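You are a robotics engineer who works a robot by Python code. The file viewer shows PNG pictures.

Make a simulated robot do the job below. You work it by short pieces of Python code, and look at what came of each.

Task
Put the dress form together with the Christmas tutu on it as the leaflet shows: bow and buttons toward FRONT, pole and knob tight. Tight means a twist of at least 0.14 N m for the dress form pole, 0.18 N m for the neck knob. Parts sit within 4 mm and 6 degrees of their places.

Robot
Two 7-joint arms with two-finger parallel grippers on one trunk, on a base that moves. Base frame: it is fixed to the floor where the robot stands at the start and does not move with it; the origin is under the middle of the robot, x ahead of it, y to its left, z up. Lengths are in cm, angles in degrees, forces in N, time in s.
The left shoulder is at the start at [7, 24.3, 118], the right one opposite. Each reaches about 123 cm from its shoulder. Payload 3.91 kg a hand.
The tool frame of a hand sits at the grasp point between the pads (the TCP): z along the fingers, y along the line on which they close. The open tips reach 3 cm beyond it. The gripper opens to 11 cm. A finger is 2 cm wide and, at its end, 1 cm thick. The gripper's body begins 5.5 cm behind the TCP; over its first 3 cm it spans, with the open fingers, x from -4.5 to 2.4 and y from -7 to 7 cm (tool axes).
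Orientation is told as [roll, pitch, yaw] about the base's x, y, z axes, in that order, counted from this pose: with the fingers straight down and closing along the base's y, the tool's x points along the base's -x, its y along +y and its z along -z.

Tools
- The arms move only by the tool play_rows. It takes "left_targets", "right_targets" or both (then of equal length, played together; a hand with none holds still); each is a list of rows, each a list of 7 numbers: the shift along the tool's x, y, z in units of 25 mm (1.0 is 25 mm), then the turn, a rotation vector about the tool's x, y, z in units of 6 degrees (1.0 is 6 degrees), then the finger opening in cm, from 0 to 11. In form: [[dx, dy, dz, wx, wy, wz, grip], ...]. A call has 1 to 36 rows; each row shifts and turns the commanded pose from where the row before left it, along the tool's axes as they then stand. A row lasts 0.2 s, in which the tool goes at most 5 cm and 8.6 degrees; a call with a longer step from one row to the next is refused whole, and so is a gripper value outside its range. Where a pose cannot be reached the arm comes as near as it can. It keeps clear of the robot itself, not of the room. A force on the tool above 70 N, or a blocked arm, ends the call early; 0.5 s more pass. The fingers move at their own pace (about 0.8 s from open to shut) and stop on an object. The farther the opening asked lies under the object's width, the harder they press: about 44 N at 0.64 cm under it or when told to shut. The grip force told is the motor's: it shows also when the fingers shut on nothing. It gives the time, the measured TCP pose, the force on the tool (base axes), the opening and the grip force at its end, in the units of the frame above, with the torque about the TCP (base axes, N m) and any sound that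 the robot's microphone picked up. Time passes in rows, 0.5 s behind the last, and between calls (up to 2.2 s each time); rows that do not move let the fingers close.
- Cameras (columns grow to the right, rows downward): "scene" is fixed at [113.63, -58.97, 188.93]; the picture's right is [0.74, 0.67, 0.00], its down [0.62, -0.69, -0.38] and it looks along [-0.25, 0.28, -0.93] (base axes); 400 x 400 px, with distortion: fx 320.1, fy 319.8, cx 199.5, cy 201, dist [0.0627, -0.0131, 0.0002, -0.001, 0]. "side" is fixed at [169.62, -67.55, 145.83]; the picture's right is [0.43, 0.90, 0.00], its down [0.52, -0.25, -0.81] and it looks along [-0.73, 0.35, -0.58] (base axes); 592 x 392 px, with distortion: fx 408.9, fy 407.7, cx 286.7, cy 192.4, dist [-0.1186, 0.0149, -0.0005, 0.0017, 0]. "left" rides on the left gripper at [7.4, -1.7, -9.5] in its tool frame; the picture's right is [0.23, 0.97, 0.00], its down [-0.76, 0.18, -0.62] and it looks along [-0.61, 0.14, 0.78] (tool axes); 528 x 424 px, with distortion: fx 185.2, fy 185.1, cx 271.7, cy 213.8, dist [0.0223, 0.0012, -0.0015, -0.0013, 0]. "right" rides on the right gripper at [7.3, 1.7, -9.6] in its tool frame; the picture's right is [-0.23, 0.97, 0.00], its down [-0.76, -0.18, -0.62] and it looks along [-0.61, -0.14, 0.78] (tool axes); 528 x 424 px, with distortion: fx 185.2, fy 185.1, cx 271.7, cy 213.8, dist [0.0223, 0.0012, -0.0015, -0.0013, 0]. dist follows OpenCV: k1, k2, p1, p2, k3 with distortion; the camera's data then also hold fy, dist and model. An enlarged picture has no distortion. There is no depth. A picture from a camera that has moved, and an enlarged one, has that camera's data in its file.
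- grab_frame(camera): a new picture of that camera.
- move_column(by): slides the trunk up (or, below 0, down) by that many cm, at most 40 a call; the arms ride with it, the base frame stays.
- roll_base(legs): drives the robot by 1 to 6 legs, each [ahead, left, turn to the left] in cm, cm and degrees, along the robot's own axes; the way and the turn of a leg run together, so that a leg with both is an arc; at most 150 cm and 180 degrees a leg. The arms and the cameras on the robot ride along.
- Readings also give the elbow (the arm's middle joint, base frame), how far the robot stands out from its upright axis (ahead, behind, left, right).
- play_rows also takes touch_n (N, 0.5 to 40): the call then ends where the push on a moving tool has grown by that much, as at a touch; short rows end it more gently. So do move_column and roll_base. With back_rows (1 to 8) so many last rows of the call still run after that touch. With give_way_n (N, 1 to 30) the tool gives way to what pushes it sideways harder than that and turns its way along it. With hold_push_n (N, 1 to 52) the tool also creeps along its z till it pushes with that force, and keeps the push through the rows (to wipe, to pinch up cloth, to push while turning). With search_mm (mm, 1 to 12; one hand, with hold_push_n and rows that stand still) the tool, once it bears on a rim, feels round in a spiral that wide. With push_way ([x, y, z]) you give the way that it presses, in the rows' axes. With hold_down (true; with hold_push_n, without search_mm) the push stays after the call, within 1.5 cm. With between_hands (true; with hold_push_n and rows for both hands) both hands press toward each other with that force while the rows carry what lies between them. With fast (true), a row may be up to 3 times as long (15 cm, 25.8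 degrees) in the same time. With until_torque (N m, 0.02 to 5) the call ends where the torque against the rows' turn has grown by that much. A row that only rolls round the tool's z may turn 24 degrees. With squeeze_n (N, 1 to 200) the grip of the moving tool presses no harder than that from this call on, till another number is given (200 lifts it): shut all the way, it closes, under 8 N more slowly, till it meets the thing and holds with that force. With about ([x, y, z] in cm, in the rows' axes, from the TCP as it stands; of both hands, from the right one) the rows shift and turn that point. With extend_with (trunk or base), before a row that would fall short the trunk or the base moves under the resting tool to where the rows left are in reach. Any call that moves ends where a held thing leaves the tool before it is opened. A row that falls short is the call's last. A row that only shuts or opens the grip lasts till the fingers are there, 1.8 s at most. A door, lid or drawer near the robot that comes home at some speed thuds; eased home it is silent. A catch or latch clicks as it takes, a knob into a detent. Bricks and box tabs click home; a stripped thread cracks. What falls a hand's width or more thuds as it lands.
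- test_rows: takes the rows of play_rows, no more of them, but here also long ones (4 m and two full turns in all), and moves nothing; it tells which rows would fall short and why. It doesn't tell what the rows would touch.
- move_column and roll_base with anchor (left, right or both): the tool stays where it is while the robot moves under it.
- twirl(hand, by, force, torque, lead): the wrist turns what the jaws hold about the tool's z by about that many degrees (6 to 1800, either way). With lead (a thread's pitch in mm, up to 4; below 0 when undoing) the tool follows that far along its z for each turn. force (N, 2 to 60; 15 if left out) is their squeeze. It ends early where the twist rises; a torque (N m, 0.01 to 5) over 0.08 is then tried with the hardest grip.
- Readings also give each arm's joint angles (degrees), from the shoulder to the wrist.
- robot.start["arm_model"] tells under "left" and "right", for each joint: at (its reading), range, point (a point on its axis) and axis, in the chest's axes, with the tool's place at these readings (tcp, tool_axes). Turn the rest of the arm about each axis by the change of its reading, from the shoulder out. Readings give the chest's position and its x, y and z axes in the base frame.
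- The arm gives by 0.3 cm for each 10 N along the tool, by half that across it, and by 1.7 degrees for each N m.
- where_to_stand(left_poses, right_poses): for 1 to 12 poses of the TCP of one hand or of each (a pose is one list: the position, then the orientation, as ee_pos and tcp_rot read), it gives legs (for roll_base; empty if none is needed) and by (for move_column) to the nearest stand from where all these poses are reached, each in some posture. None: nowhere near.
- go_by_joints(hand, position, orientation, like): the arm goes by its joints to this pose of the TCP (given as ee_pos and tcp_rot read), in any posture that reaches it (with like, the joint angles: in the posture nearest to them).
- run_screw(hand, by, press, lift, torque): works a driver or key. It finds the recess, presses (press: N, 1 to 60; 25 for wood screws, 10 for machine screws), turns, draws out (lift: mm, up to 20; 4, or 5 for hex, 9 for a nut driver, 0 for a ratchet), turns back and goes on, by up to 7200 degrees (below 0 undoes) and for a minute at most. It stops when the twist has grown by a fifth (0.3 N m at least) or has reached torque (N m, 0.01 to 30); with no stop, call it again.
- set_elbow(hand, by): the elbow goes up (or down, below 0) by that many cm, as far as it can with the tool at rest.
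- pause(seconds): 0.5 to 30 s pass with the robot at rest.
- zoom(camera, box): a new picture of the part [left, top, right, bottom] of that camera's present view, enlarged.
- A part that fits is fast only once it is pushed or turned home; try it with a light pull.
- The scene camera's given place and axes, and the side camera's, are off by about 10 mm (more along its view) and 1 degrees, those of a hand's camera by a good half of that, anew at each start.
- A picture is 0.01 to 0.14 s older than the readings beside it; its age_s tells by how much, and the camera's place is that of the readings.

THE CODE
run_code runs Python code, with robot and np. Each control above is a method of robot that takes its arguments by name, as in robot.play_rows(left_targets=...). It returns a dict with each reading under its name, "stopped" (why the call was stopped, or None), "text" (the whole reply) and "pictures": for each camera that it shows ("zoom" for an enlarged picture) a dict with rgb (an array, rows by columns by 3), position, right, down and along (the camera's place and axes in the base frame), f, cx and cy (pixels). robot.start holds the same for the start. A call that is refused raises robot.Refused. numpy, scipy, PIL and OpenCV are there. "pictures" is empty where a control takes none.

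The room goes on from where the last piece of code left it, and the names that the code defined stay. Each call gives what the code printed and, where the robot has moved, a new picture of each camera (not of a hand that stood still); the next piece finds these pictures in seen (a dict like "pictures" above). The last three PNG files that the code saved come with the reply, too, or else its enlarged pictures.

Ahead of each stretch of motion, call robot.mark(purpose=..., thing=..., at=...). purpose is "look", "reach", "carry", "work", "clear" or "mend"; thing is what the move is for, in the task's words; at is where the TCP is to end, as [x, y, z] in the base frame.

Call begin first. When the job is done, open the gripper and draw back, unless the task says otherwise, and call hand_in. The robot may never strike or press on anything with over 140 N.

Request:
begin()

```text
The code runs in /workdir/runs/start0.
time: 0.0
left_ee_pos: [91.78, -4.67, 106.29]
left_tcp_rot: [0.1, -0.1, -0.1]
left_wrist_force: [-0.4, 0.3, 0.1]
left_torque: [-0.01, -0.02, 0.01]
left_opening: 10.98
left_grip_force: 0.1
left_joint angles: [91.0, 15.0, -82.0, 71.9, -92.2, 97.9, -123.3]
left_elbow: [60.05, 34.76, 119.76]
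right_ee_pos: [49.23, -55.12, 107.02]
right_tcp_rot: [0.0, 0.1, -0.1]
right_wrist_force: [1.5, 0.1, -0.9]
right_torque: [-0.01, 0.0, 0.02]
right_opening: 11.02
right_grip_force: 0.0
right_joint angles: [74.4, -17.8, 64.6, 128.6, 89.9, 115.3, 72.7]
right_elbow: [58.1, -11.23, 105.35]
trunk travel left (down, up): [-62.5, 31.5]
robot x, y, heading: [0.33, -0.3, 0.2]
stands out: [97.7, 27.0, 43.5, 62.1]
chest position: [1.29, 0.05, 117.92]
chest axes: [[0.9999, 0.0, -0.0112], [0.0, 1.0, 0.0006], [0.0112, -0.0006, 0.9999]]
at 0 s; pictures: scene, right, left, side
```

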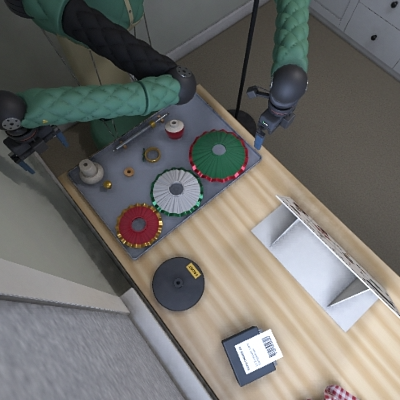

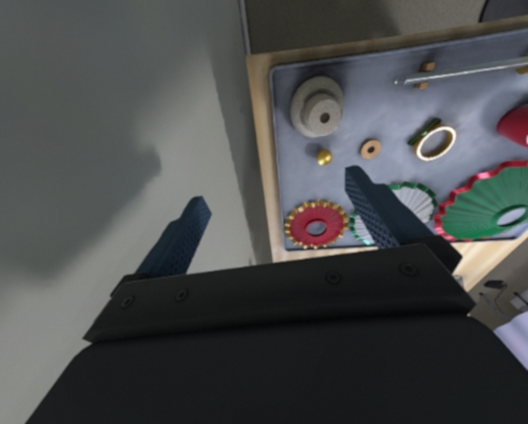

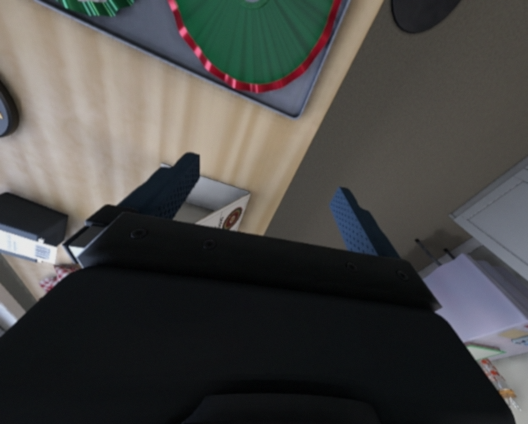

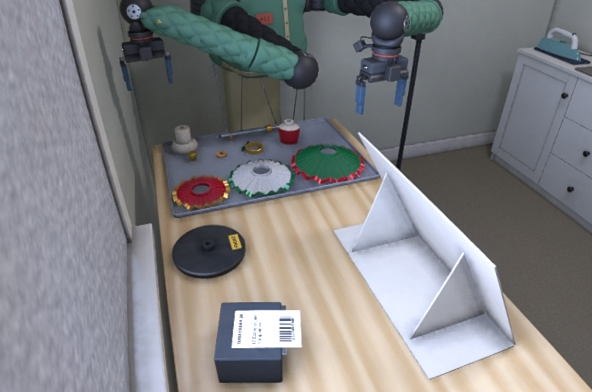

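```python
from PIL import Image
import json
print({k:v for k,v in robot.start.items() if k not in ('pictures','text')})
def sv(p,name):
    Image.fromarray(np.asarray(p['rgb']).astype(np.uint8)).save(name)
r=robot.zoom(camera='scene',box=[60,90,270,270]); p=r['pictures']['zoom']; print({k:v for k,v in p.items() if k!='rgb'}, p['rgb'].shape); sv(p,'a.png')
r=robot.zoom(camera='scene',box=[240,180,400,340]); p=r['pictures']['zoom']; sv(p,'b.png')
r=robot.zoom(camera='side',box=[150,100,390,290]); p=r['pictures']['zoom']; sv(p,'c.png')
```

```text
{'stopped': None, 'time': 0.0, 'left_ee_pos': [91.78, -4.67, 106.29], 'left_tcp_rot': [0.1, -0.1, -0.1], 'left_wrist_force': [-0.4, 0.3, 0.1], 'left_torque': [-0.01, -0.02, 0.01], 'left_opening': 10.98, 'left_grip_force': 0.1, 'left_joint angles': [91.0, 15.0, -82.0, 71.9, -92.2, 97.9, -123.3], 'left_elbow': [60.05, 34.76, 119.76], 'right_ee_pos': [49.23, -55.12, 107.02], 'right_tcp_rot': [0.0, 0.1, -0.1], 'right_wrist_force': [1.5, 0.1, -0.9], 'right_torque': [-0.01, 0.0, 0.02], 'right_opening': 11.02, 'right_grip_force': 0.0, 'right_joint angles': [74.4, -17.8, 64.6, 128.6, 89.9, 115.3, 72.7], 'right_elbow': [58.1, -11.23, 105.35], 'trunk travel left (down, up)': [-62.5, 31.5], 'robot x, y, heading': [0.33, -0.3, 0.2], 'stands out': [97.7, 27.0, 43.5, 62.1], 'chest position': [1.29, 0.05, 117.92], 'chest axes': [[0.9999, 0.0, -0.0112], [0.0, 1.0, 0.0006], [0.0112, -0.0006, 0.9999]], 'arm_model': {'left': {'at': [91.01, 15.02, -81.97, 71.87, -92.18, 97.87, -123.27], 'range': [[-66.0, 170.0], [-23.0, 147.0], [-147.0, 147.0], [2.0, 144.0], [-164.0, 164.0], [-115.0, 115.0], [-172.0, 172.0]], 'point': [[5.68, 15.66, 0.13], [5.68, 24.32, 0.13], [21.35, 28.53, 0.57], [58.83, 34.78, 2.17], [70.58, 23.57, 4.47], [88.92, -4.54, 9.53], [89.04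, -4.54, 4.03]], 'axis': [[0.0, -1.0, 0.0006], [-0.0287, 0.0006, 0.9996], [-0.9655, -0.2591, -0.0276], [0.0647, -0.1356, -0.9887], [-0.5404, 0.8281, -0.1489], [0.8359, 0.5486, 0.0179], [-0.0217, 0.0003, 0.9998]], 'slides': [False, False, False, False, False, False, False], 'tcp': [89.33, -4.54, -9.47], 'tool_axes': [[-0.9998, 0.0, -0.0217], [0.0, 1.0, -0.0003], [0.0217, -0.0003, -0.9998]]}, 'right': {'at': [74.44, -17.83, 64.59, 128.58, 89.88, 115.3, 72.69], 'range': [[-66.0, 170.0], [-23.0, 147.0], [-147.0, 147.0], [2.0, 144.0], [-164.0, 164.0], [-115.0, 115.0], [-172.0, 172.0]], 'point': [[5.68, -15.52, 0.15], [5.68, -24.18, 0.16], [20.61, -19.21, -3.82], [56.83, -10.82, -11.83], [55.93, -25.71, -5.01], [46.48, -55.0, 9.31], [46.6, -55.0, 3.81]], 'axis': [[0.0, -1.0, 0.0006], [-0.2575, -0.0006, -0.9663], [0.9199, 0.306, -0.2453], [-0.1056, -0.409, -0.9064], [-0.2783, -0.8629, 0.4218], [0.9544, -0.2977, 0.0208], [0.0217, -0.0004, -0.9998]], 'slides': [False, False, False, False, False, False, False], 'tcp': [46.89, -55.01, -9.69], 'tool_axes': [[-0.9998, 0.0001, -0.0217], [0.0002, 1.0, -0.0004], [0.0217, -0.0004, -0.9998]]}}}
{'position': array([113.63, -58.97, 188.93]), 'right': array([0.7397, 0.6729, 0.    ]), 'down': array([ 0.6238, -0.6856, -0.3753]), 'along': array([-0.2526,  0.2776, -0.9269]), 'f': 615.3, 'cx': 264.7, 'cy': 239.7, 'age_s': 0.021} (400, 400, 3)
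at 0 s; pictures: a.png, b.png, c.png
```

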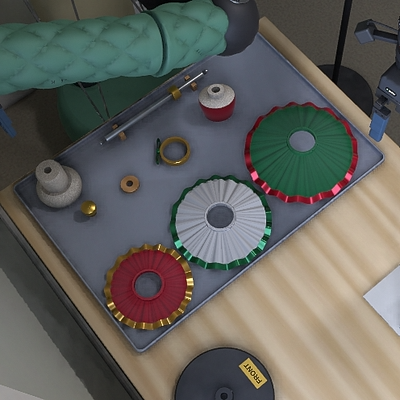

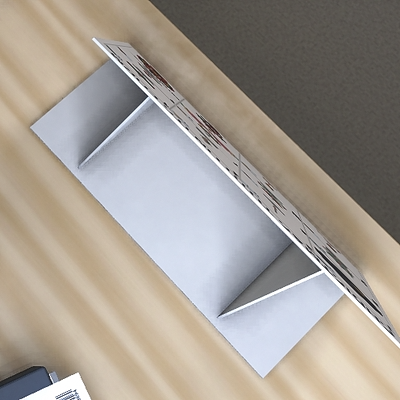

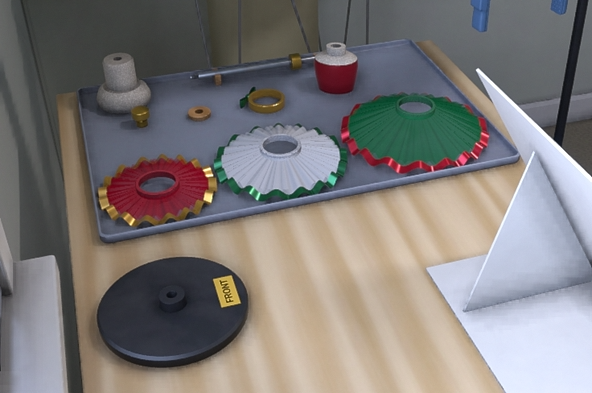

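```python
import cv2
def cam(p): return {k:(np.array(v) if isinstance(v,(list,np.ndarray)) else v) for k,v in p.items() if k!='rgb'}
for k,p in robot.start['pictures'].items(): print(k,cam(p))
def ray(p,u,v):
    if 'dist' in p and p['dist'] is not None:
        K=np.array([[p['f'],0,p['cx']],[0,p.get('fy',p['f']),p['cy']],[0,0,1.]])
        xy=cv2.undistortPoints(np.array([[[u,v]]],float),K,np.array(p['dist'],float))[0,0]
    else: xy=np.array([(u-p['cx'])/p['f'],(v-p['cy'])/p.get('fy',p['f'])])
    d=np.array(p['along'])+xy[0]*np.array(p['right'])+xy[1]*np.array(p['down'])
    return np.array(p['position'],float),d/np.linalg.norm(d)
def onz(p,u,v,z):
    o,d=ray(p,u,v); return o+d*(z-o[2])/d[2]
def proj(p,X):
    X=np.atleast_2d(np.array(X,float))-np.array(p['position'])
    c=np.stack([X@np.array(p['right']),X@np.array(p['down']),X@np.array(p['along'])],1)
    K=np.array([[p['f'],0,p['cx']],[0,p.get('fy',p['f']),p['cy']],[0,0,1.]])
    d=np.array(p['dist'],float) if ('dist' in p and p['dist'] is not None) else np.zeros(5)
    return cv2.projectPoints(c,np.zeros(3),np.zeros(3),K,d)[0][:,0]
def tri(obs):
    A=np.zeros((3,3));b=np.zeros(3);R=[]
    for p,u,v in obs:
        o,d=ray(p,u,v);M=np.eye(3)-np.outer(d,d);A+=M;b+=M@o;R.append((o,M))
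    X=np.linalg.solve(A,b)
    return X,[round(float(np.linalg.norm(M@(X-o))),2) for o,M in R]
def Z(c,box,name=None,scale=2):
    p=robot.zoom(camera=c,box=box)['pictures']['zoom']
    if name:
        im=Image.fromarray(np.asarray(p['rgb']).astype(np.uint8))
        im.resize((im.width*scale,im.height*scale),Image.LANCZOS).save(name)
    return p
zs1=Z('scene',[70,105,200,235],'a.png')
zd1=Z('side',[160,110,310,210],'b.png')
zr1=Z('right',[270,40,528,250],'c.png')
```

```text
scene {'position': array([113.63, -58.97, 188.93]), 'right': array([0.7397, 0.6729, 0.    ]), 'down': array([ 0.6238, -0.6856, -0.3753]), 'along': array([-0.2526,  0.2776, -0.9269]), 'f': 320.1, 'cx': 199.5, 'cy': 201.0, 'fy': 319.8, 'dist': array([ 0.0627, -0.0131,  0.0002, -0.001 ,  0.    ]), 'model': 'radial', 'age_s': 0.021}
right {'position': array([ 42.08, -53.4 , 116.62]), 'right': array([2.273e-01, 9.738e-01, 1.000e-04]), 'down': array([ 0.7619, -0.1778,  0.6229]), 'along': array([ 0.6066, -0.1415, -0.7824]), 'f': 185.2, 'cx': 271.7, 'cy': 213.8, 'fy': 185.1, 'dist': array([ 0.0223,  0.0012, -0.0015, -0.0013,  0.    ]), 'model': 'radial', 'age_s': 0.045}
left {'position': array([ 84.19,  -6.49, 115.96]), 'right': array([-0.2284,  0.9735,  0.    ]), 'down': array([0.7619, 0.1786, 0.6226]), 'along': array([ 0.6062,  0.1422, -0.7825]), 'f': 185.2, 'cx': 271.7, 'cy': 213.8, 'fy': 185.1, 'dist': array([ 0.0223,  0.0012, -0.0015, -0.0013,  0.    ]), 'model': 'radial', 'age_s': 0.017}
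side {'position': array([169.62, -67.55, 145.83]), 'right': array([0.4342, 0.9008, 0.    ]), 'down': array([ 0.5227, -0.252 , -0.8144]), 'along': array([-0.7337,  0.3536, -0.5802]), 'f': 408.9, 'cx': 286.7, 'cy': 192.4, 'fy': 407.7, 'dist': array([-0.1186,  0.0149, -0.0005,  0.0017,  0.    ]), 'model': 'radial', 'age_s': 0.034}
at 0 s; pictures: a.png, b.png, c.png
```

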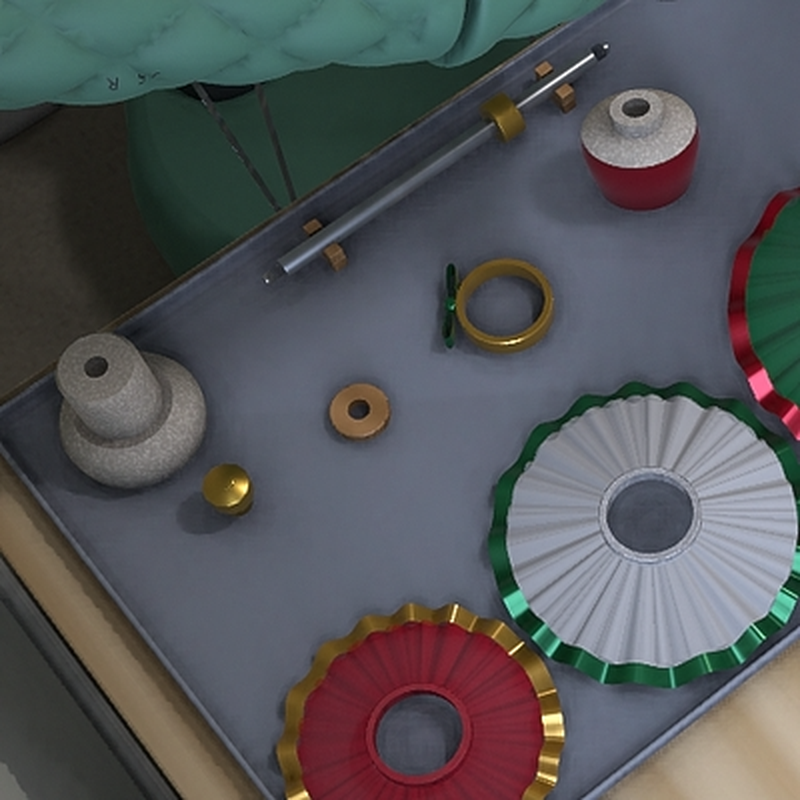

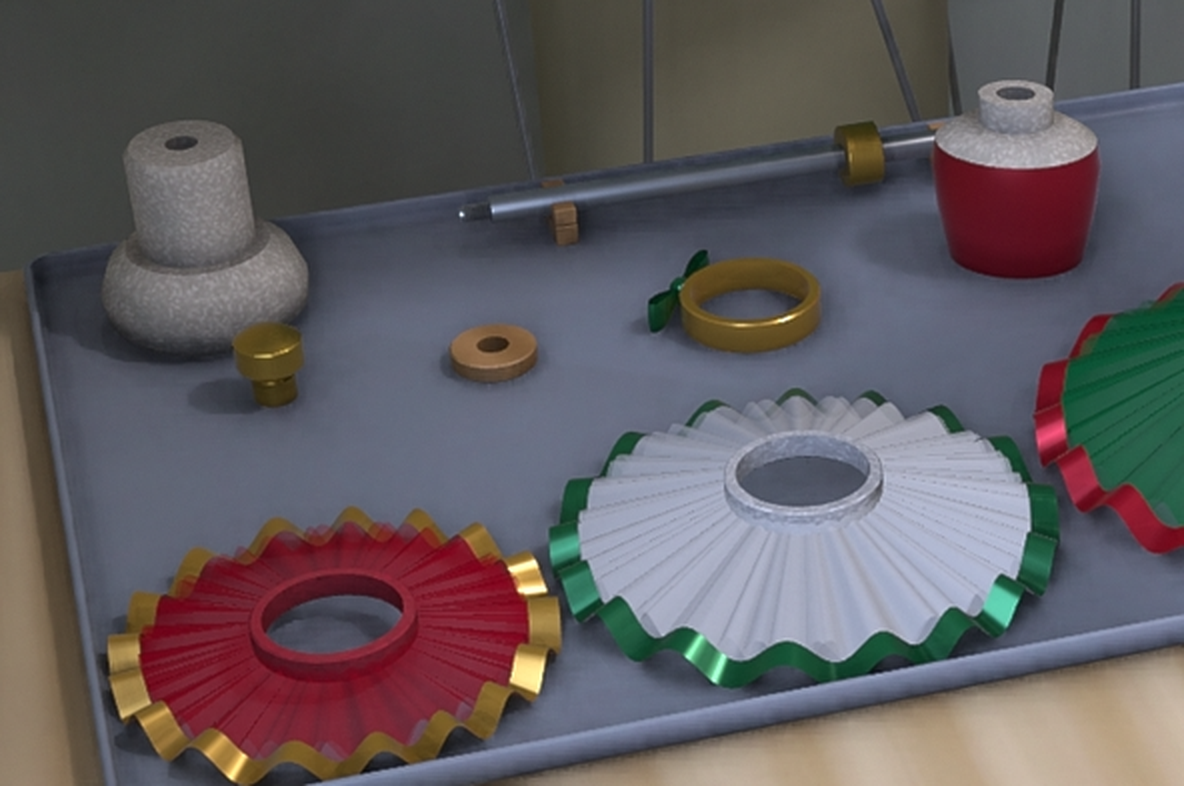

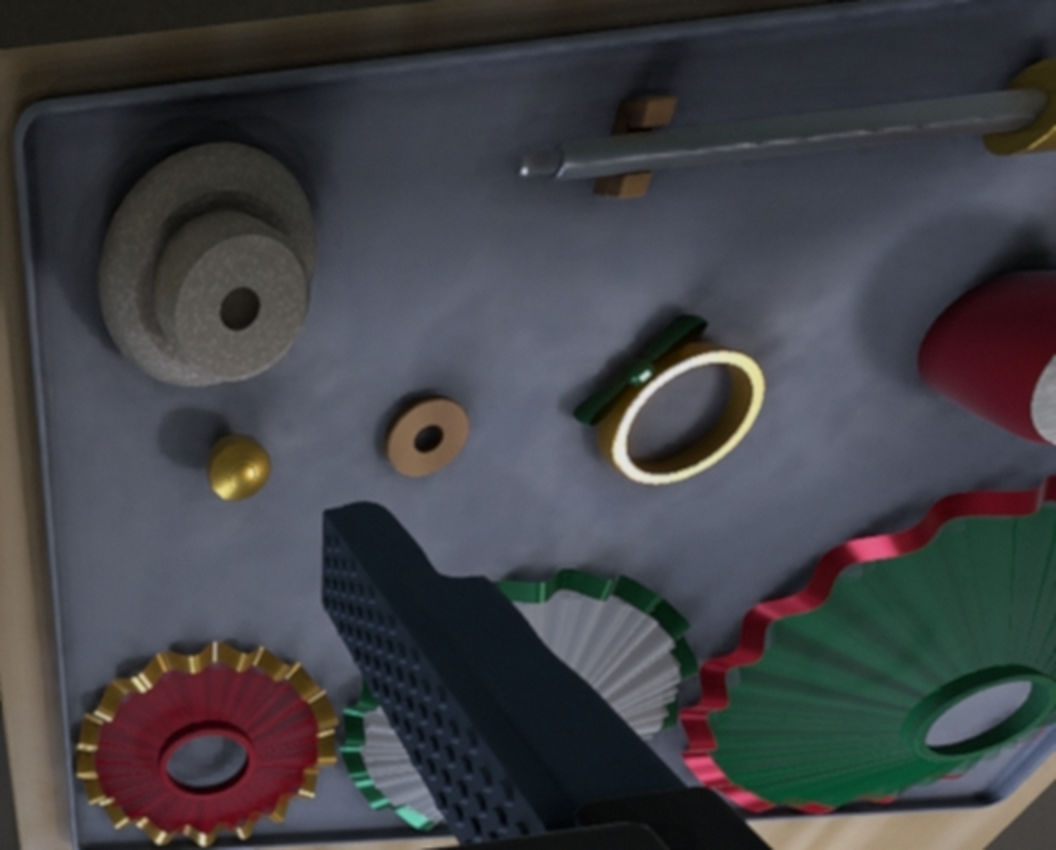

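```python
def s2(u,v,s=2): return ((u+.5)/s-.5,(v+.5)/s-.5)
def T(*obs,s=2): 
    X,e=tri([(p,*s2(u,v,s)) for p,u,v in obs]); return np.round(X,2),e
print('hips top',T((zs1,96,366),(zd1,180,143),(zr1,239,308)))
print('washer',T((zs1,359,409),(zd1,492,344),(zr1,428,437)))
print('knob',T((zs1,227,485),(zd1,268,338),(zr1,240,470)))
print('bust top',T((zs1,635,107),(zd1,1015,93)))
print('pole tip',T((zs1,265,279),(zd1,460,213),(zr1,521,168)))
print('red',T((zs1,418,733),(zd1,334,613),(zr1,207,762)))
print('white',T((zs1,650,514),(zd1,803,470)))
print('belt',T((zs1,505,303),(zd1,750,288),(zr1,688,418)))
S0=robot.start['pictures']
for n,a,b in [('leaf TL',(277,195),(359,133)),('foot near',(251,231),(334,230)),('foot far',(346,332),(429,378)),('base hole',(178,283),(208,243))]:
    print(n,tri([(S0['scene'],*a),(S0['side'],*b)]))
zs2=Z('scene',[140,245,220,325],'a.png')
zd2=Z('side',[160,210,260,290],'b.png')
zd3=Z('side',[320,120,560,390],'c.png')
```

```text
hips top (array([ 48.61, -46.7 ,  88.29]), [1.64, 0.85, 1.11])
washer (array([ 57.95, -36.98,  81.14]), [1.67, 0.8, 1.09])
knob (array([ 56.75, -45.95,  83.05]), [1.53, 0.81, 1.08])
bust top (array([ 56.07, -11.32,  85.69]), [0.69, 0.69])
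pole tip (array([ 47.67, -34.9 ,  81.91]), [1.81, 0.83, 1.15])
red (array([ 75.53, -48.77,  82.09]), [1.31, 0.75, 1.02])
white (array([ 74.64, -29.51,  81.63]), [0.55, 0.55])
belt (array([ 59.48, -25.95,  81.75]), [1.57, 0.7, 1.0])
leaf TL (array([105.62519989, -18.69888396, 105.6853619 ]), [0.7, 0.7])
foot near (array([104.86559697, -22.68981715,  78.95909777]), [0.47, 0.47])
foot far (array([147.02916792, -28.3716847 ,  79.06726756]), [0.47, 0.47])
base hole (array([ 98.55724783, -53.26303426,  81.38651289]), [0.36, 0.36])
at 0 s; pictures: a.png, b.png, c.png
```

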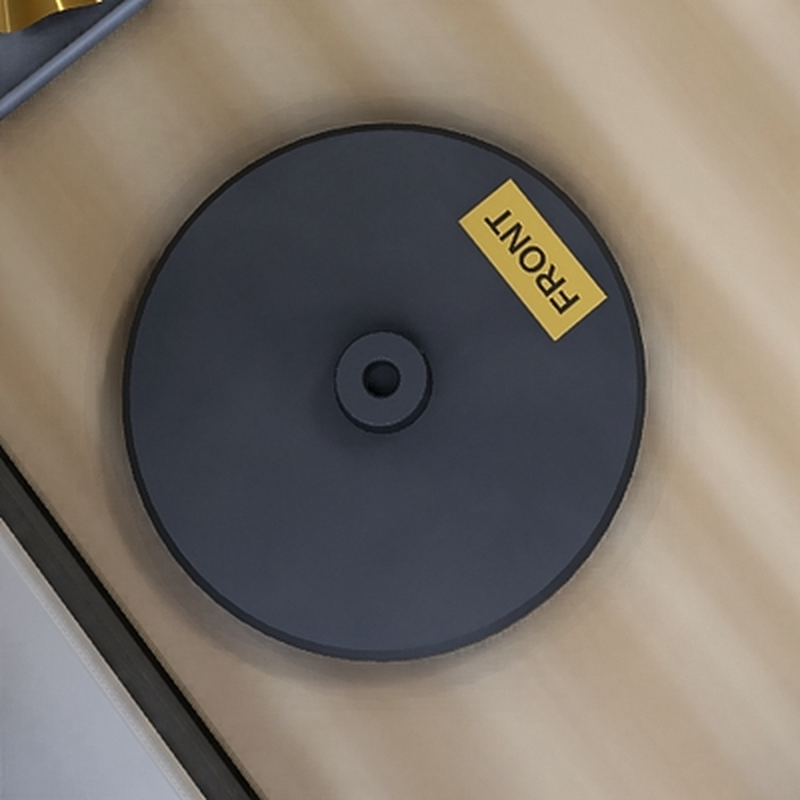

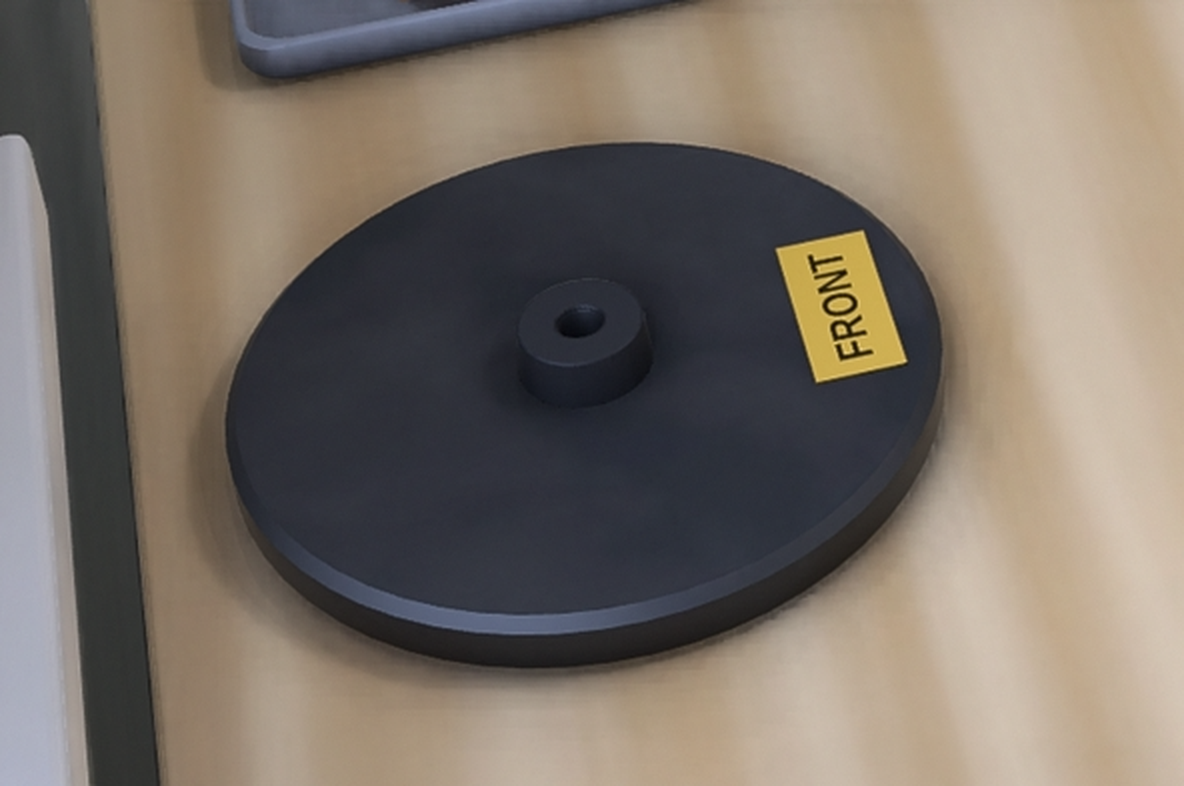

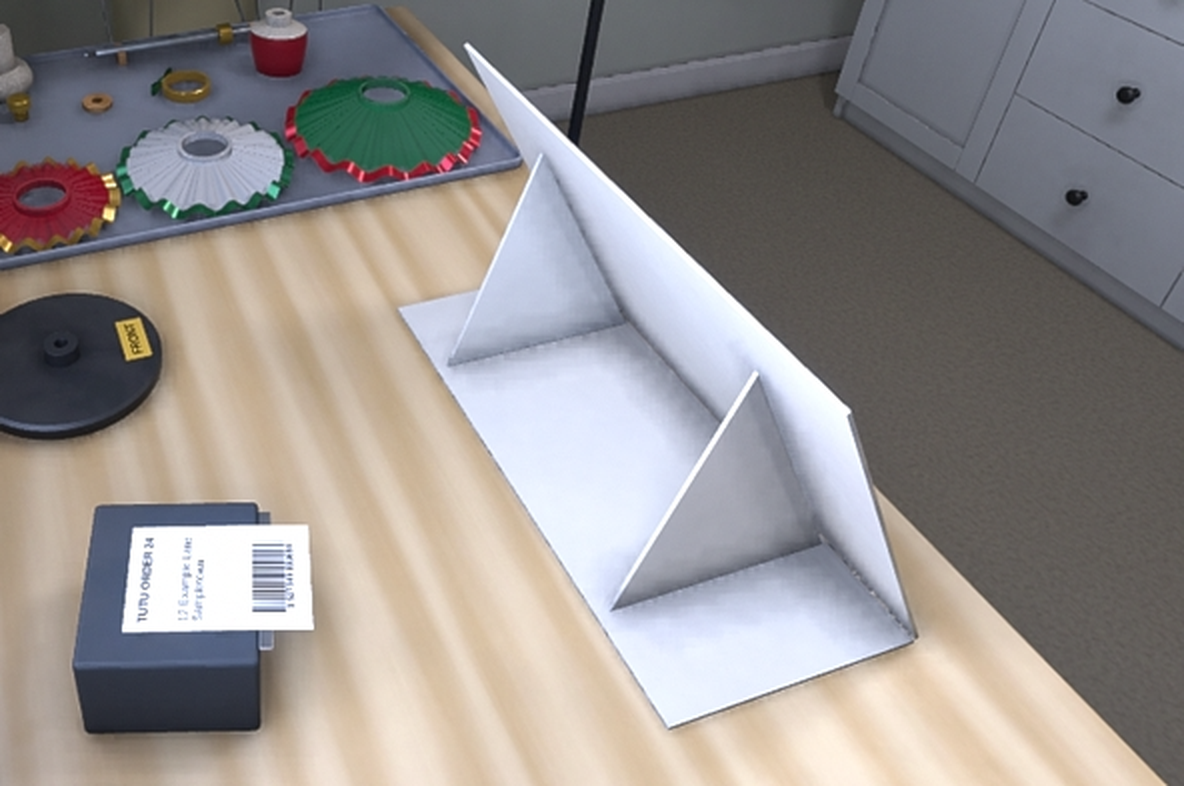

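```python
from scipy.spatial.transform import Rotation as Ro, Slerp
R0=np.diag([-1.,1,-1])
def rpy2R(r): return Ro.from_euler('xyz',r,degrees=True).as_matrix()@R0
def R2rpy(R): return Ro.from_matrix(R@R0).as_euler('xyz',degrees=True)
def Rax(ax,deg): ax=np.array(ax,float); return Ro.from_rotvec(ax/np.linalg.norm(ax)*np.radians(deg)).as_matrix()
ST={'last':robot.start}
def pose(h,r=None):
    r=r or ST['last']; return np.array(r[h+'_ee_pos'],float),rpy2R(r[h+'_tcp_rot'])
def torows(p,R,seq):
    rows=[]
    for q,Q,g in seq:
        d=R.T@(np.array(q)-p)/2.5; w=np.degrees(Ro.from_matrix(R.T@Q).as_rotvec())/6
        rows.append([*map(float,d),*map(float,w),float(g)]); p=np.array(q,float);R=Q
    return rows
def path(p,R,g,wps,v=4.0,w=7.5,n=None,blend=3.0,ease=True):
    # wps: list of (pos,R,grip); smooth, eased path; returns sequence of poses
    P=[np.array(p,float)]+[np.array(x[0],float) for x in wps]; Rs=[R]+[x[1] for x in wps]; G=[g]+[x[2] for x in wps]
    c=[0]
    for i in range(len(wps)):
        a=np.degrees(Ro.from_matrix(Rs[i].T@Rs[i+1]).magnitude())
        c.append(c[-1]+max(np.linalg.norm(P[i+1]-P[i])/v,a/w,1e-3))
    c=np.array(c);L=c[-1];P=np.array(P)
    sl=Slerp(c,Ro.from_matrix(np.array(Rs)))
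    m=2.0 if ease else 0
    N=n or int(np.ceil(L+m))
    t=np.arange(1,N+1)-.5
    sp=np.minimum(1,np.minimum(t,N-t)/(m+1e-9)+.0) if ease else np.ones(N)
    s=np.cumsum(sp);s=s/s[-1]*L
    out=[]
    for x in s:
        h=min(blend/v,x,L-x); xs=np.clip(x+np.linspace(-h,h,9),0,L)
        q=np.array([np.interp(xs,c,P[:,k]).mean() for k in range(3)])
        out.append((q,sl(xs).mean().as_matrix(),float(np.interp(x,c,G))))
    return out
def show(r,hs=('left','right')):
    if 'left_ee_pos' in r and 'right_ee_pos' in r: ST['last']=r
    else: ST['last']={**ST['last'],**r}
    print('t',r.get('time'),'stopped',r.get('stopped'))
    for h in hs:
        if h+'_ee_pos' in r: print(h,r[h+'_ee_pos'],r[h+'_tcp_rot'],'F',r[h+'_wrist_force'],'T',r[h+'_torque'],'open',r[h+'_opening'],'gf',r[h+'_grip_force'],'\n   q',r[h+'_joint angles'],'elbow',r[h+'_elbow'])
    import re
    extra=[l for l in r['text'].split('\n') if not re.match(r'(left_|right_|time|trunk|robot x|stands|chest)',l)]
    print('  ',' | '.join(extra), '| chest',r.get('chest position'))
print(onz(S0['scene'],240,121,0),onz(S0['scene'],255,0,100))
for n,a,b in [('lamp',(252,20),(418,50))]: print(tri([(S0['scene'],*a),(S0['side'],*b)]))
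print('table edge',[np.round(onz(S0['scene'],*x,79),1) for x in [(58,180),(200,85),(400,273),(215,398)]])
print('leaf far top',tri([(S0['scene'],400,316),(S0['side'],495,266)]), onz(S0['side'],514,344,79))
Rl=Rax([0,0,1],-68)@Rax([0,1,0],-38)@R0
pl=np.array([112,8,107.])
p,R=pose('left'); seq=path(p,R,11,[(pl,Rl,11)]); rows=torows(p,R,seq)
print(len(rows),robot.test_rows(left_targets=rows)['text'])
c=pl+Rl@np.array([7.4,-1.7,-9.5]); cp=dict(position=c,right=Rl@[.23,.97,0],down=Rl@[-.76,.18,-.62],along=Rl@[-.61,.14,.78],f=185.2,cx=271.7,cy=213.8)
print(c,proj(cp,[[105,-19,105],[148,-24,105],[106,-7,79],[149,-12,79]]))
```

```text
[4.22828113e+01 6.18944386e+01 2.84217094e-14] [ 48.44844774  44.9163388  100.        ]
(array([ 57.40443693,  35.58286306, 103.60466427]), [2.94, 2.94])
table edge [array([ 38.6, -55.5,  79. ]), array([47.6, 14. , 79. ]), array([150.4,  -0.3,  79. ]), array([128.8, -68.9,  79. ])]
leaf far top (array([146.75875275, -23.41821512, 104.63889285]), [0.17, 0.17]) [149.32722511  -9.44426372  79.        ]
13 left hand would fall short: row 8, 9, 10, 11, 12, 13 (row 8: joint 7 at its end (1 is at the shoulder); short by 2.2 cm and 7.0 degrees; another posture of the arm reaches the last pose; with extend_with the robot looks for a place from which the rows are in reach)
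[106.04835861  18.19273517 109.93020724] [[155.76746296 213.83229935]
 [314.37463052 250.61061992]
 [212.89315162  43.37789618]
 [354.56318093 162.53720936]]
at 0 s; pictures: scene, side
```

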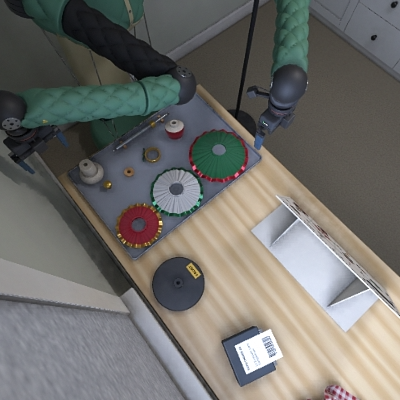

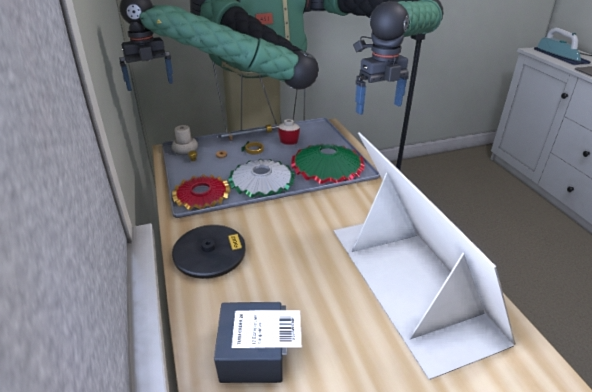

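```python
AM=robot.start['arm_model']
def fk(h,q,r=None,full=False):
    r=r or ST['last']; m=AM[h]; Rt=np.eye(3);t=np.zeros(3);pts=[]
    for i in range(7):
        a=np.array(m['axis'][i]);pt=np.array(m['point'][i]); pts.append(Rt@pt+t)
        Ri=Rax(a,q[i]-m['at'][i]); t=t+Rt@(pt-Ri@pt); Rt=Rt@Ri
    C=np.array(r['chest axes']).T;c=np.array(r['chest position'])
    p=c+C@(Rt@np.array(m['tcp'])+t); R=C@Rt@np.array(m['tool_axes']).T
    if full: return p,R,[c+C@x for x in pts]
    return p,R
print(fk('left',robot.start['left_joint angles'],full=True))
from scipy.optimize import least_squares
def ik(h,p,R,q0,wq=0.02):
    lo,hi=np.array(AM[h]['range']).T
    def f(q):
        a,A=fk(h,q); return np.r_[a-p,np.degrees(Ro.from_matrix(A@R.T).as_rotvec())*.5,wq*(q-q0)]
    s=least_squares(f,np.clip(q0,lo+.1,hi-.1),bounds=(lo,hi)); return s.x,np.linalg.norm(s.fun[:6])
for z in (0,60,100,130): print(z,proj(S0['scene'],[42,62,z]),proj(S0['side'],[42,62,z]))
def handcam(h,p,R):
    if h=='left': o,a,b,c=[7.4,-1.7,-9.5],[.228,.974,0],[-.762,.178,-.623],[-.606,.142,.782]
    else: o,a,b,c=[7.3,1.7,-9.6],[-.228,.974,0],[-.762,-.178,-.623],[-.606,-.142,.782]
    return dict(position=np.array(p)+R@o,right=R@a,down=R@b,along=R@c,f=185.2,cx=271.7,cy=213.8)
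LF=np.array([[105,-19,105],[147,-24,105],[107,-4.5,79],[149,-9.5,79]])
q0=np.array(robot.start['left_joint angles'])
for pl,e in [([108,10,110],(-10,-35,-40)),([108,10,110],(0,-45,-45)),([110,12,108],(-15,-45,-35)),([112,12,110],(0,-50,-55)),([105,12,108],(0,-55,-45))]:
    Rl=rpy2R(e); q,er=ik('left',np.array(pl),Rl,q0)
    p,R=pose('left'); rows=torows(p,R,path(p,R,11,[(pl,Rl,11)]))
    print(pl,e,q.round(),round(er,2),proj(handcam('left',pl,Rl),LF).round().tolist(),robot.test_rows(left_targets=rows)['text'][:100])
```

```text
(array([ 90.47242637,  -4.51078513, 107.40810838]), array([[-0.99994463,  0.00132428,  0.01026338],
       [ 0.00135264,  0.99999826,  0.0014582 ],
       [-0.01026142,  0.00147195, -0.99994468]]), [array([  6.970888,  15.709922, 117.995767]), array([  6.97088891,  24.369922  , 118.00096299]), array([ 22.64576455,  28.5741857 , 118.26523091]), array([ 60.14242591,  34.80986606, 119.44061216]), array([ 71.90790097,  23.58721981, 121.59318289]), array([ 90.27975867,  -4.54420108, 126.41082048]), array([ 90.33684594,  -4.53452954, 120.91002034])])
0 [[239.76108723 120.67483546]] [[397.61809451 227.39178521]]
60 [[253.29676537  50.93880751]] [[417.38358934 129.79542133]]
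100 [[269.14068528 -30.29054765]] [[433.30317219  44.59080431]]
130 [[ 289.07054664 -132.43427772]] [[446.47782179 -31.95765316]]
[108, 10, 110] (-10, -35, -40) [  91.   27.  -83.   68.  -90.   60. -172.] 6.66 [[124.0, 172.0], [259.0, 244.0], [248.0, 32.0], [316.0, 178.0]] left hand would fall short: row 8, 9, 10 (row 8: joint 7 at its end (1 is at the shoulder); short by
[108, 10, 110] (0, -45, -45) [  97.   30.  -96.   72.  -91.   43. -172.] 4.68 [[109.0, 166.0], [260.0, 216.0], [215.0, -30.0], [311.0, 142.0]] left hand would fall short: row 9, 10, 11 (row 9: joint 7 at its end (1 is at the shoulder); short b
[110, 12, 108] (-15, -45, -35) [  88.   30.  -83.   69.  -91.   48. -172.] 6.97 [[103.0, 146.0], [254.0, 219.0], [238.0, -27.0], [319.0, 155.0]] left hand would fall short: row 8, 9, 10, 11 (row 8: joint 7 at its end (1 is at the shoulder); shor
[112, 12, 110] (0, -50, -55) [ 100.   30. -104.   72.  -91.   30. -172.] 10.4 [[117.0, 160.0], [276.0, 205.0], [193.0, -63.0], [330.0, 122.0]] left hand would fall short: row 8, 9, 10, 11, 12 (row 8: joint 7 at its end (1 is at the shoulder); 
[105, 12, 108] (0, -55, -45) [  96.   35.  -99.   79.  -92.   30. -172.] 3.09 [[128.0, 163.0], [265.0, 197.0], [219.0, -46.0], [318.0, 122.0]] left hand would fall short: row 10, 11, 12 (row 10: joint 7 at its end (1 is at the shoulder); short
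at 0 s; pictures: scene, side
```

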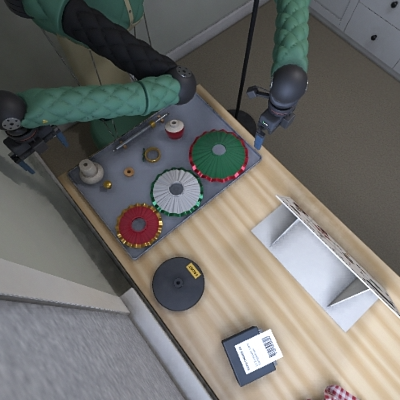

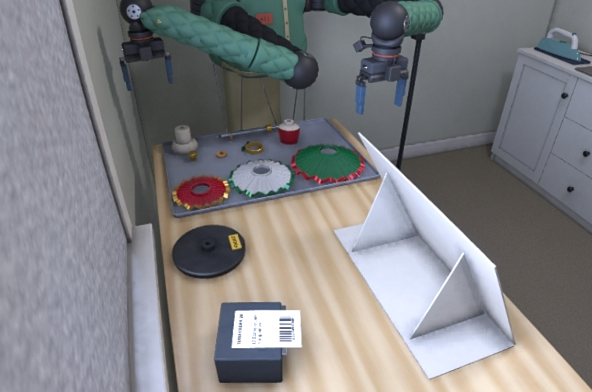

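```python
mask=np.zeros((424,528),np.uint8)
cv2.fillPoly(mask,[np.array([(0,310),(62,245),(110,205),(160,165),(195,150),(205,180),(185,222),(345,247),(328,195),(345,183),(398,255),(410,262),(443,305),(520,424),(0,424)])],1)
dt=cv2.distanceTransform(np.pad(1-mask,1),cv2.DIST_L2,3)[1:-1,1:-1]
G=np.array([LF[0]+(LF[1]-LF[0])*a+(LF[2]-LF[0])*b for a in np.linspace(0,1,6) for b in np.linspace(0,1,4)])
nrm=np.cross(LF[1]-LF[0],LF[2]-LF[0]);nrm/=np.linalg.norm(nrm); print(nrm)
rng=np.random.default_rng(0);best=[]
for i in range(40000):
    pl=rng.uniform([98,0,95],[122,22,120]);e=rng.uniform([-55,-50,-35],[0,10,30]);Rl=rpy2R(e)
    c=handcam('left',pl,Rl)
    if ((G-c['position'])@c['along']).min()<5: continue
    uv=proj(c,G).round().astype(int)
    if uv.min()<0 or uv[:,0].max()>527 or uv[:,1].max()>423: continue
    m=dt[uv[:,1],uv[:,0]].min()
    if m<6: continue
    d=c['position']-G; D=np.linalg.norm(d,axis=1); qual=((d@nrm)/D**2).min()
    best.append((-qual,pl,e))
best.sort(key=lambda x:x[0]);print(len(best))
k=0
for ql,pl,e in best[:300]:
    q,er=ik('left',pl,rpy2R(e),q0)
    if er<.3 and q[6]>-168:
        print(round(-ql,4),pl.round(),e.round(),q.round());k+=1
        if k>10:break
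```

```text
[0.10301494 0.86532551 0.49050961]
323
0.0084 [110.  15. 115.] [-52.  -7.   3.] [  85.   18.  -56.   37.  -72.   83. -163.]
0.0082 [109.  18. 119.] [-52. -10.   4.] [  86.   22.  -55.   42.  -73.   82. -162.]
0.008 [106.  22. 116.] [-52. -17.   1.] [  81.   28.  -53.   53.  -73.   80. -166.]
0.0079 [111.  11. 117.] [-47. -17.   3.] [  86.   17.  -58.   42.  -77.   76. -164.]
0.0079 [109.  13. 117.] [-48. -17.   2.] [  85.   20.  -57.   46.  -77.   76. -164.]
0.0079 [108.  17. 118.] [-43. -23.  -1.] [  85.   25.  -58.   53.  -79.   75. -166.]
0.0078 [110.  13. 119.] [-45. -15.   5.] [  87.   20.  -59.   45.  -78.   77. -159.]
0.0077 [103.  19. 113.] [-54. -12.  -0.] [  77.   29.  -52.   59.  -71.   79. -162.]
0.0076 [111.   6. 112.] [-49. -17.   4.] [  82.   16.  -58.   44.  -78.   70. -163.]
0.0076 [107.  14. 117.] [-44. -18.   1.] [  84.   24.  -59.   53.  -79.   76. -161.]
0.0076 [108.  13. 117.] [-49. -22.   7.] [  82.   24.  -57.   55.  -80.   68. -158.]
at 0 s; pictures: none, as the robot has not moved
```

```python
pl=np.array([107,14,114.]);Rl=rpy2R([-48,-17,2])
uv=proj(handcam('left',pl,Rl),G).round().astype(int);print(dt[uv[:,1],uv[:,0]].min(),proj(handcam('left',pl,Rl),LF).round())
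p,R=pose('left'); rows=torows(p,R,path(p,R,11,[(pl,Rl,11)]))
t=robot.test_rows(left_targets=rows)['text'];print(t)
if 'fall short' not in t or 'no row' in t.lower():
    robot.mark(purpose='look',thing='leaflet',at=pl.tolist())
    r=robot.play_rows(left_targets=rows);show(r)
```

```text
5.6036 [[180.  53.]
 [217. 207.]
 [347.  65.]
 [298. 200.]]
every row is in reach
t 2.5 stopped stopped in row 8 (left hand): the arm was blocked (upper arm on something outside); the commanded pose is now the measured one
left [102.48, 8.42, 111.75] [-32.4, -11.9, -0.1] F [0.0, 0.1, -1.2] T [-0.11, -0.03, 0.01] open 10.98 gf 0.1 
   q [86.6, 26.2, -70.2, 65.6, -81.8, 76.4, -146.0] elbow [57.21, 45.04, 116.27]
right [49.27, -54.85, 106.93] [0.0, 0.2, -0.1] F [-0.4, 0.4, -0.7] T [-0.03, -0.01, -0.01] open 11.02 gf 0.0 
   q [74.4, -17.9, 64.6, 128.6, 89.9, 115.3, 72.7] elbow [57.87, -11.13, 105.15]
   left joints allow a turn about the tool's z of: [20.0, -320.0] | the left upper arm leant on something, up to 25 N | stops so far: 1 | stopped in row 8 (left hand): the arm was blocked (upper arm on something outside); the commanded pose is now the measured one | chest [1.2, 0.02, 117.8]
at 2 s; pictures: scene, left, side
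```

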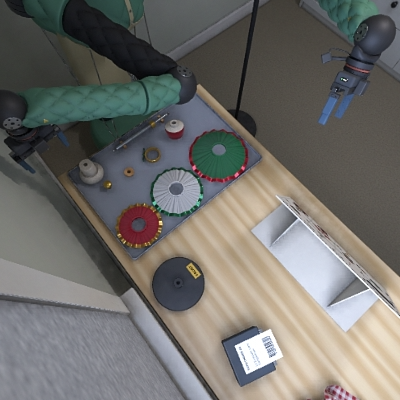

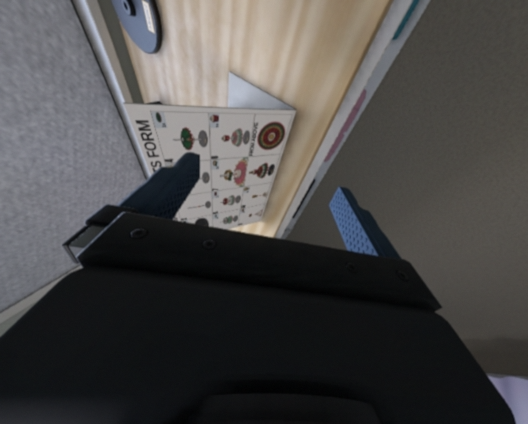

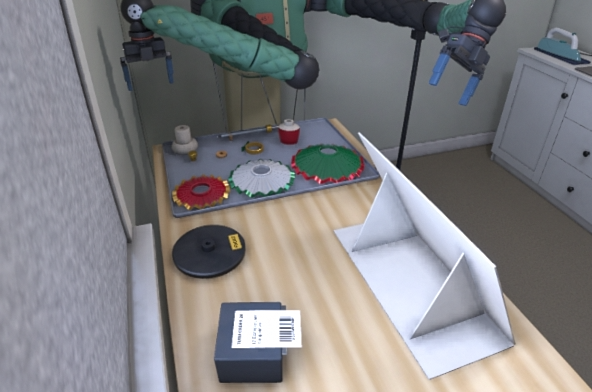

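```python
a=np.hstack([S0['scene']['rgb'][0:160,200:320],seen['scene']['rgb'][0:160,200:320]])
b=np.hstack([S0['side']['rgb'][0:160,360:480],seen['side']['rgb'][0:160,360:480]])
Image.fromarray(np.hstack([a,b]).astype(np.uint8)).resize((1440,480),Image.LANCZOS).save('a.png')
zz=Z('side',[370,0,490,100],'b.png')
zl=Z('left',[115,90,305,242],'c.png',3)
```

```text
at 2 s; pictures: a.png, b.png, c.png
```

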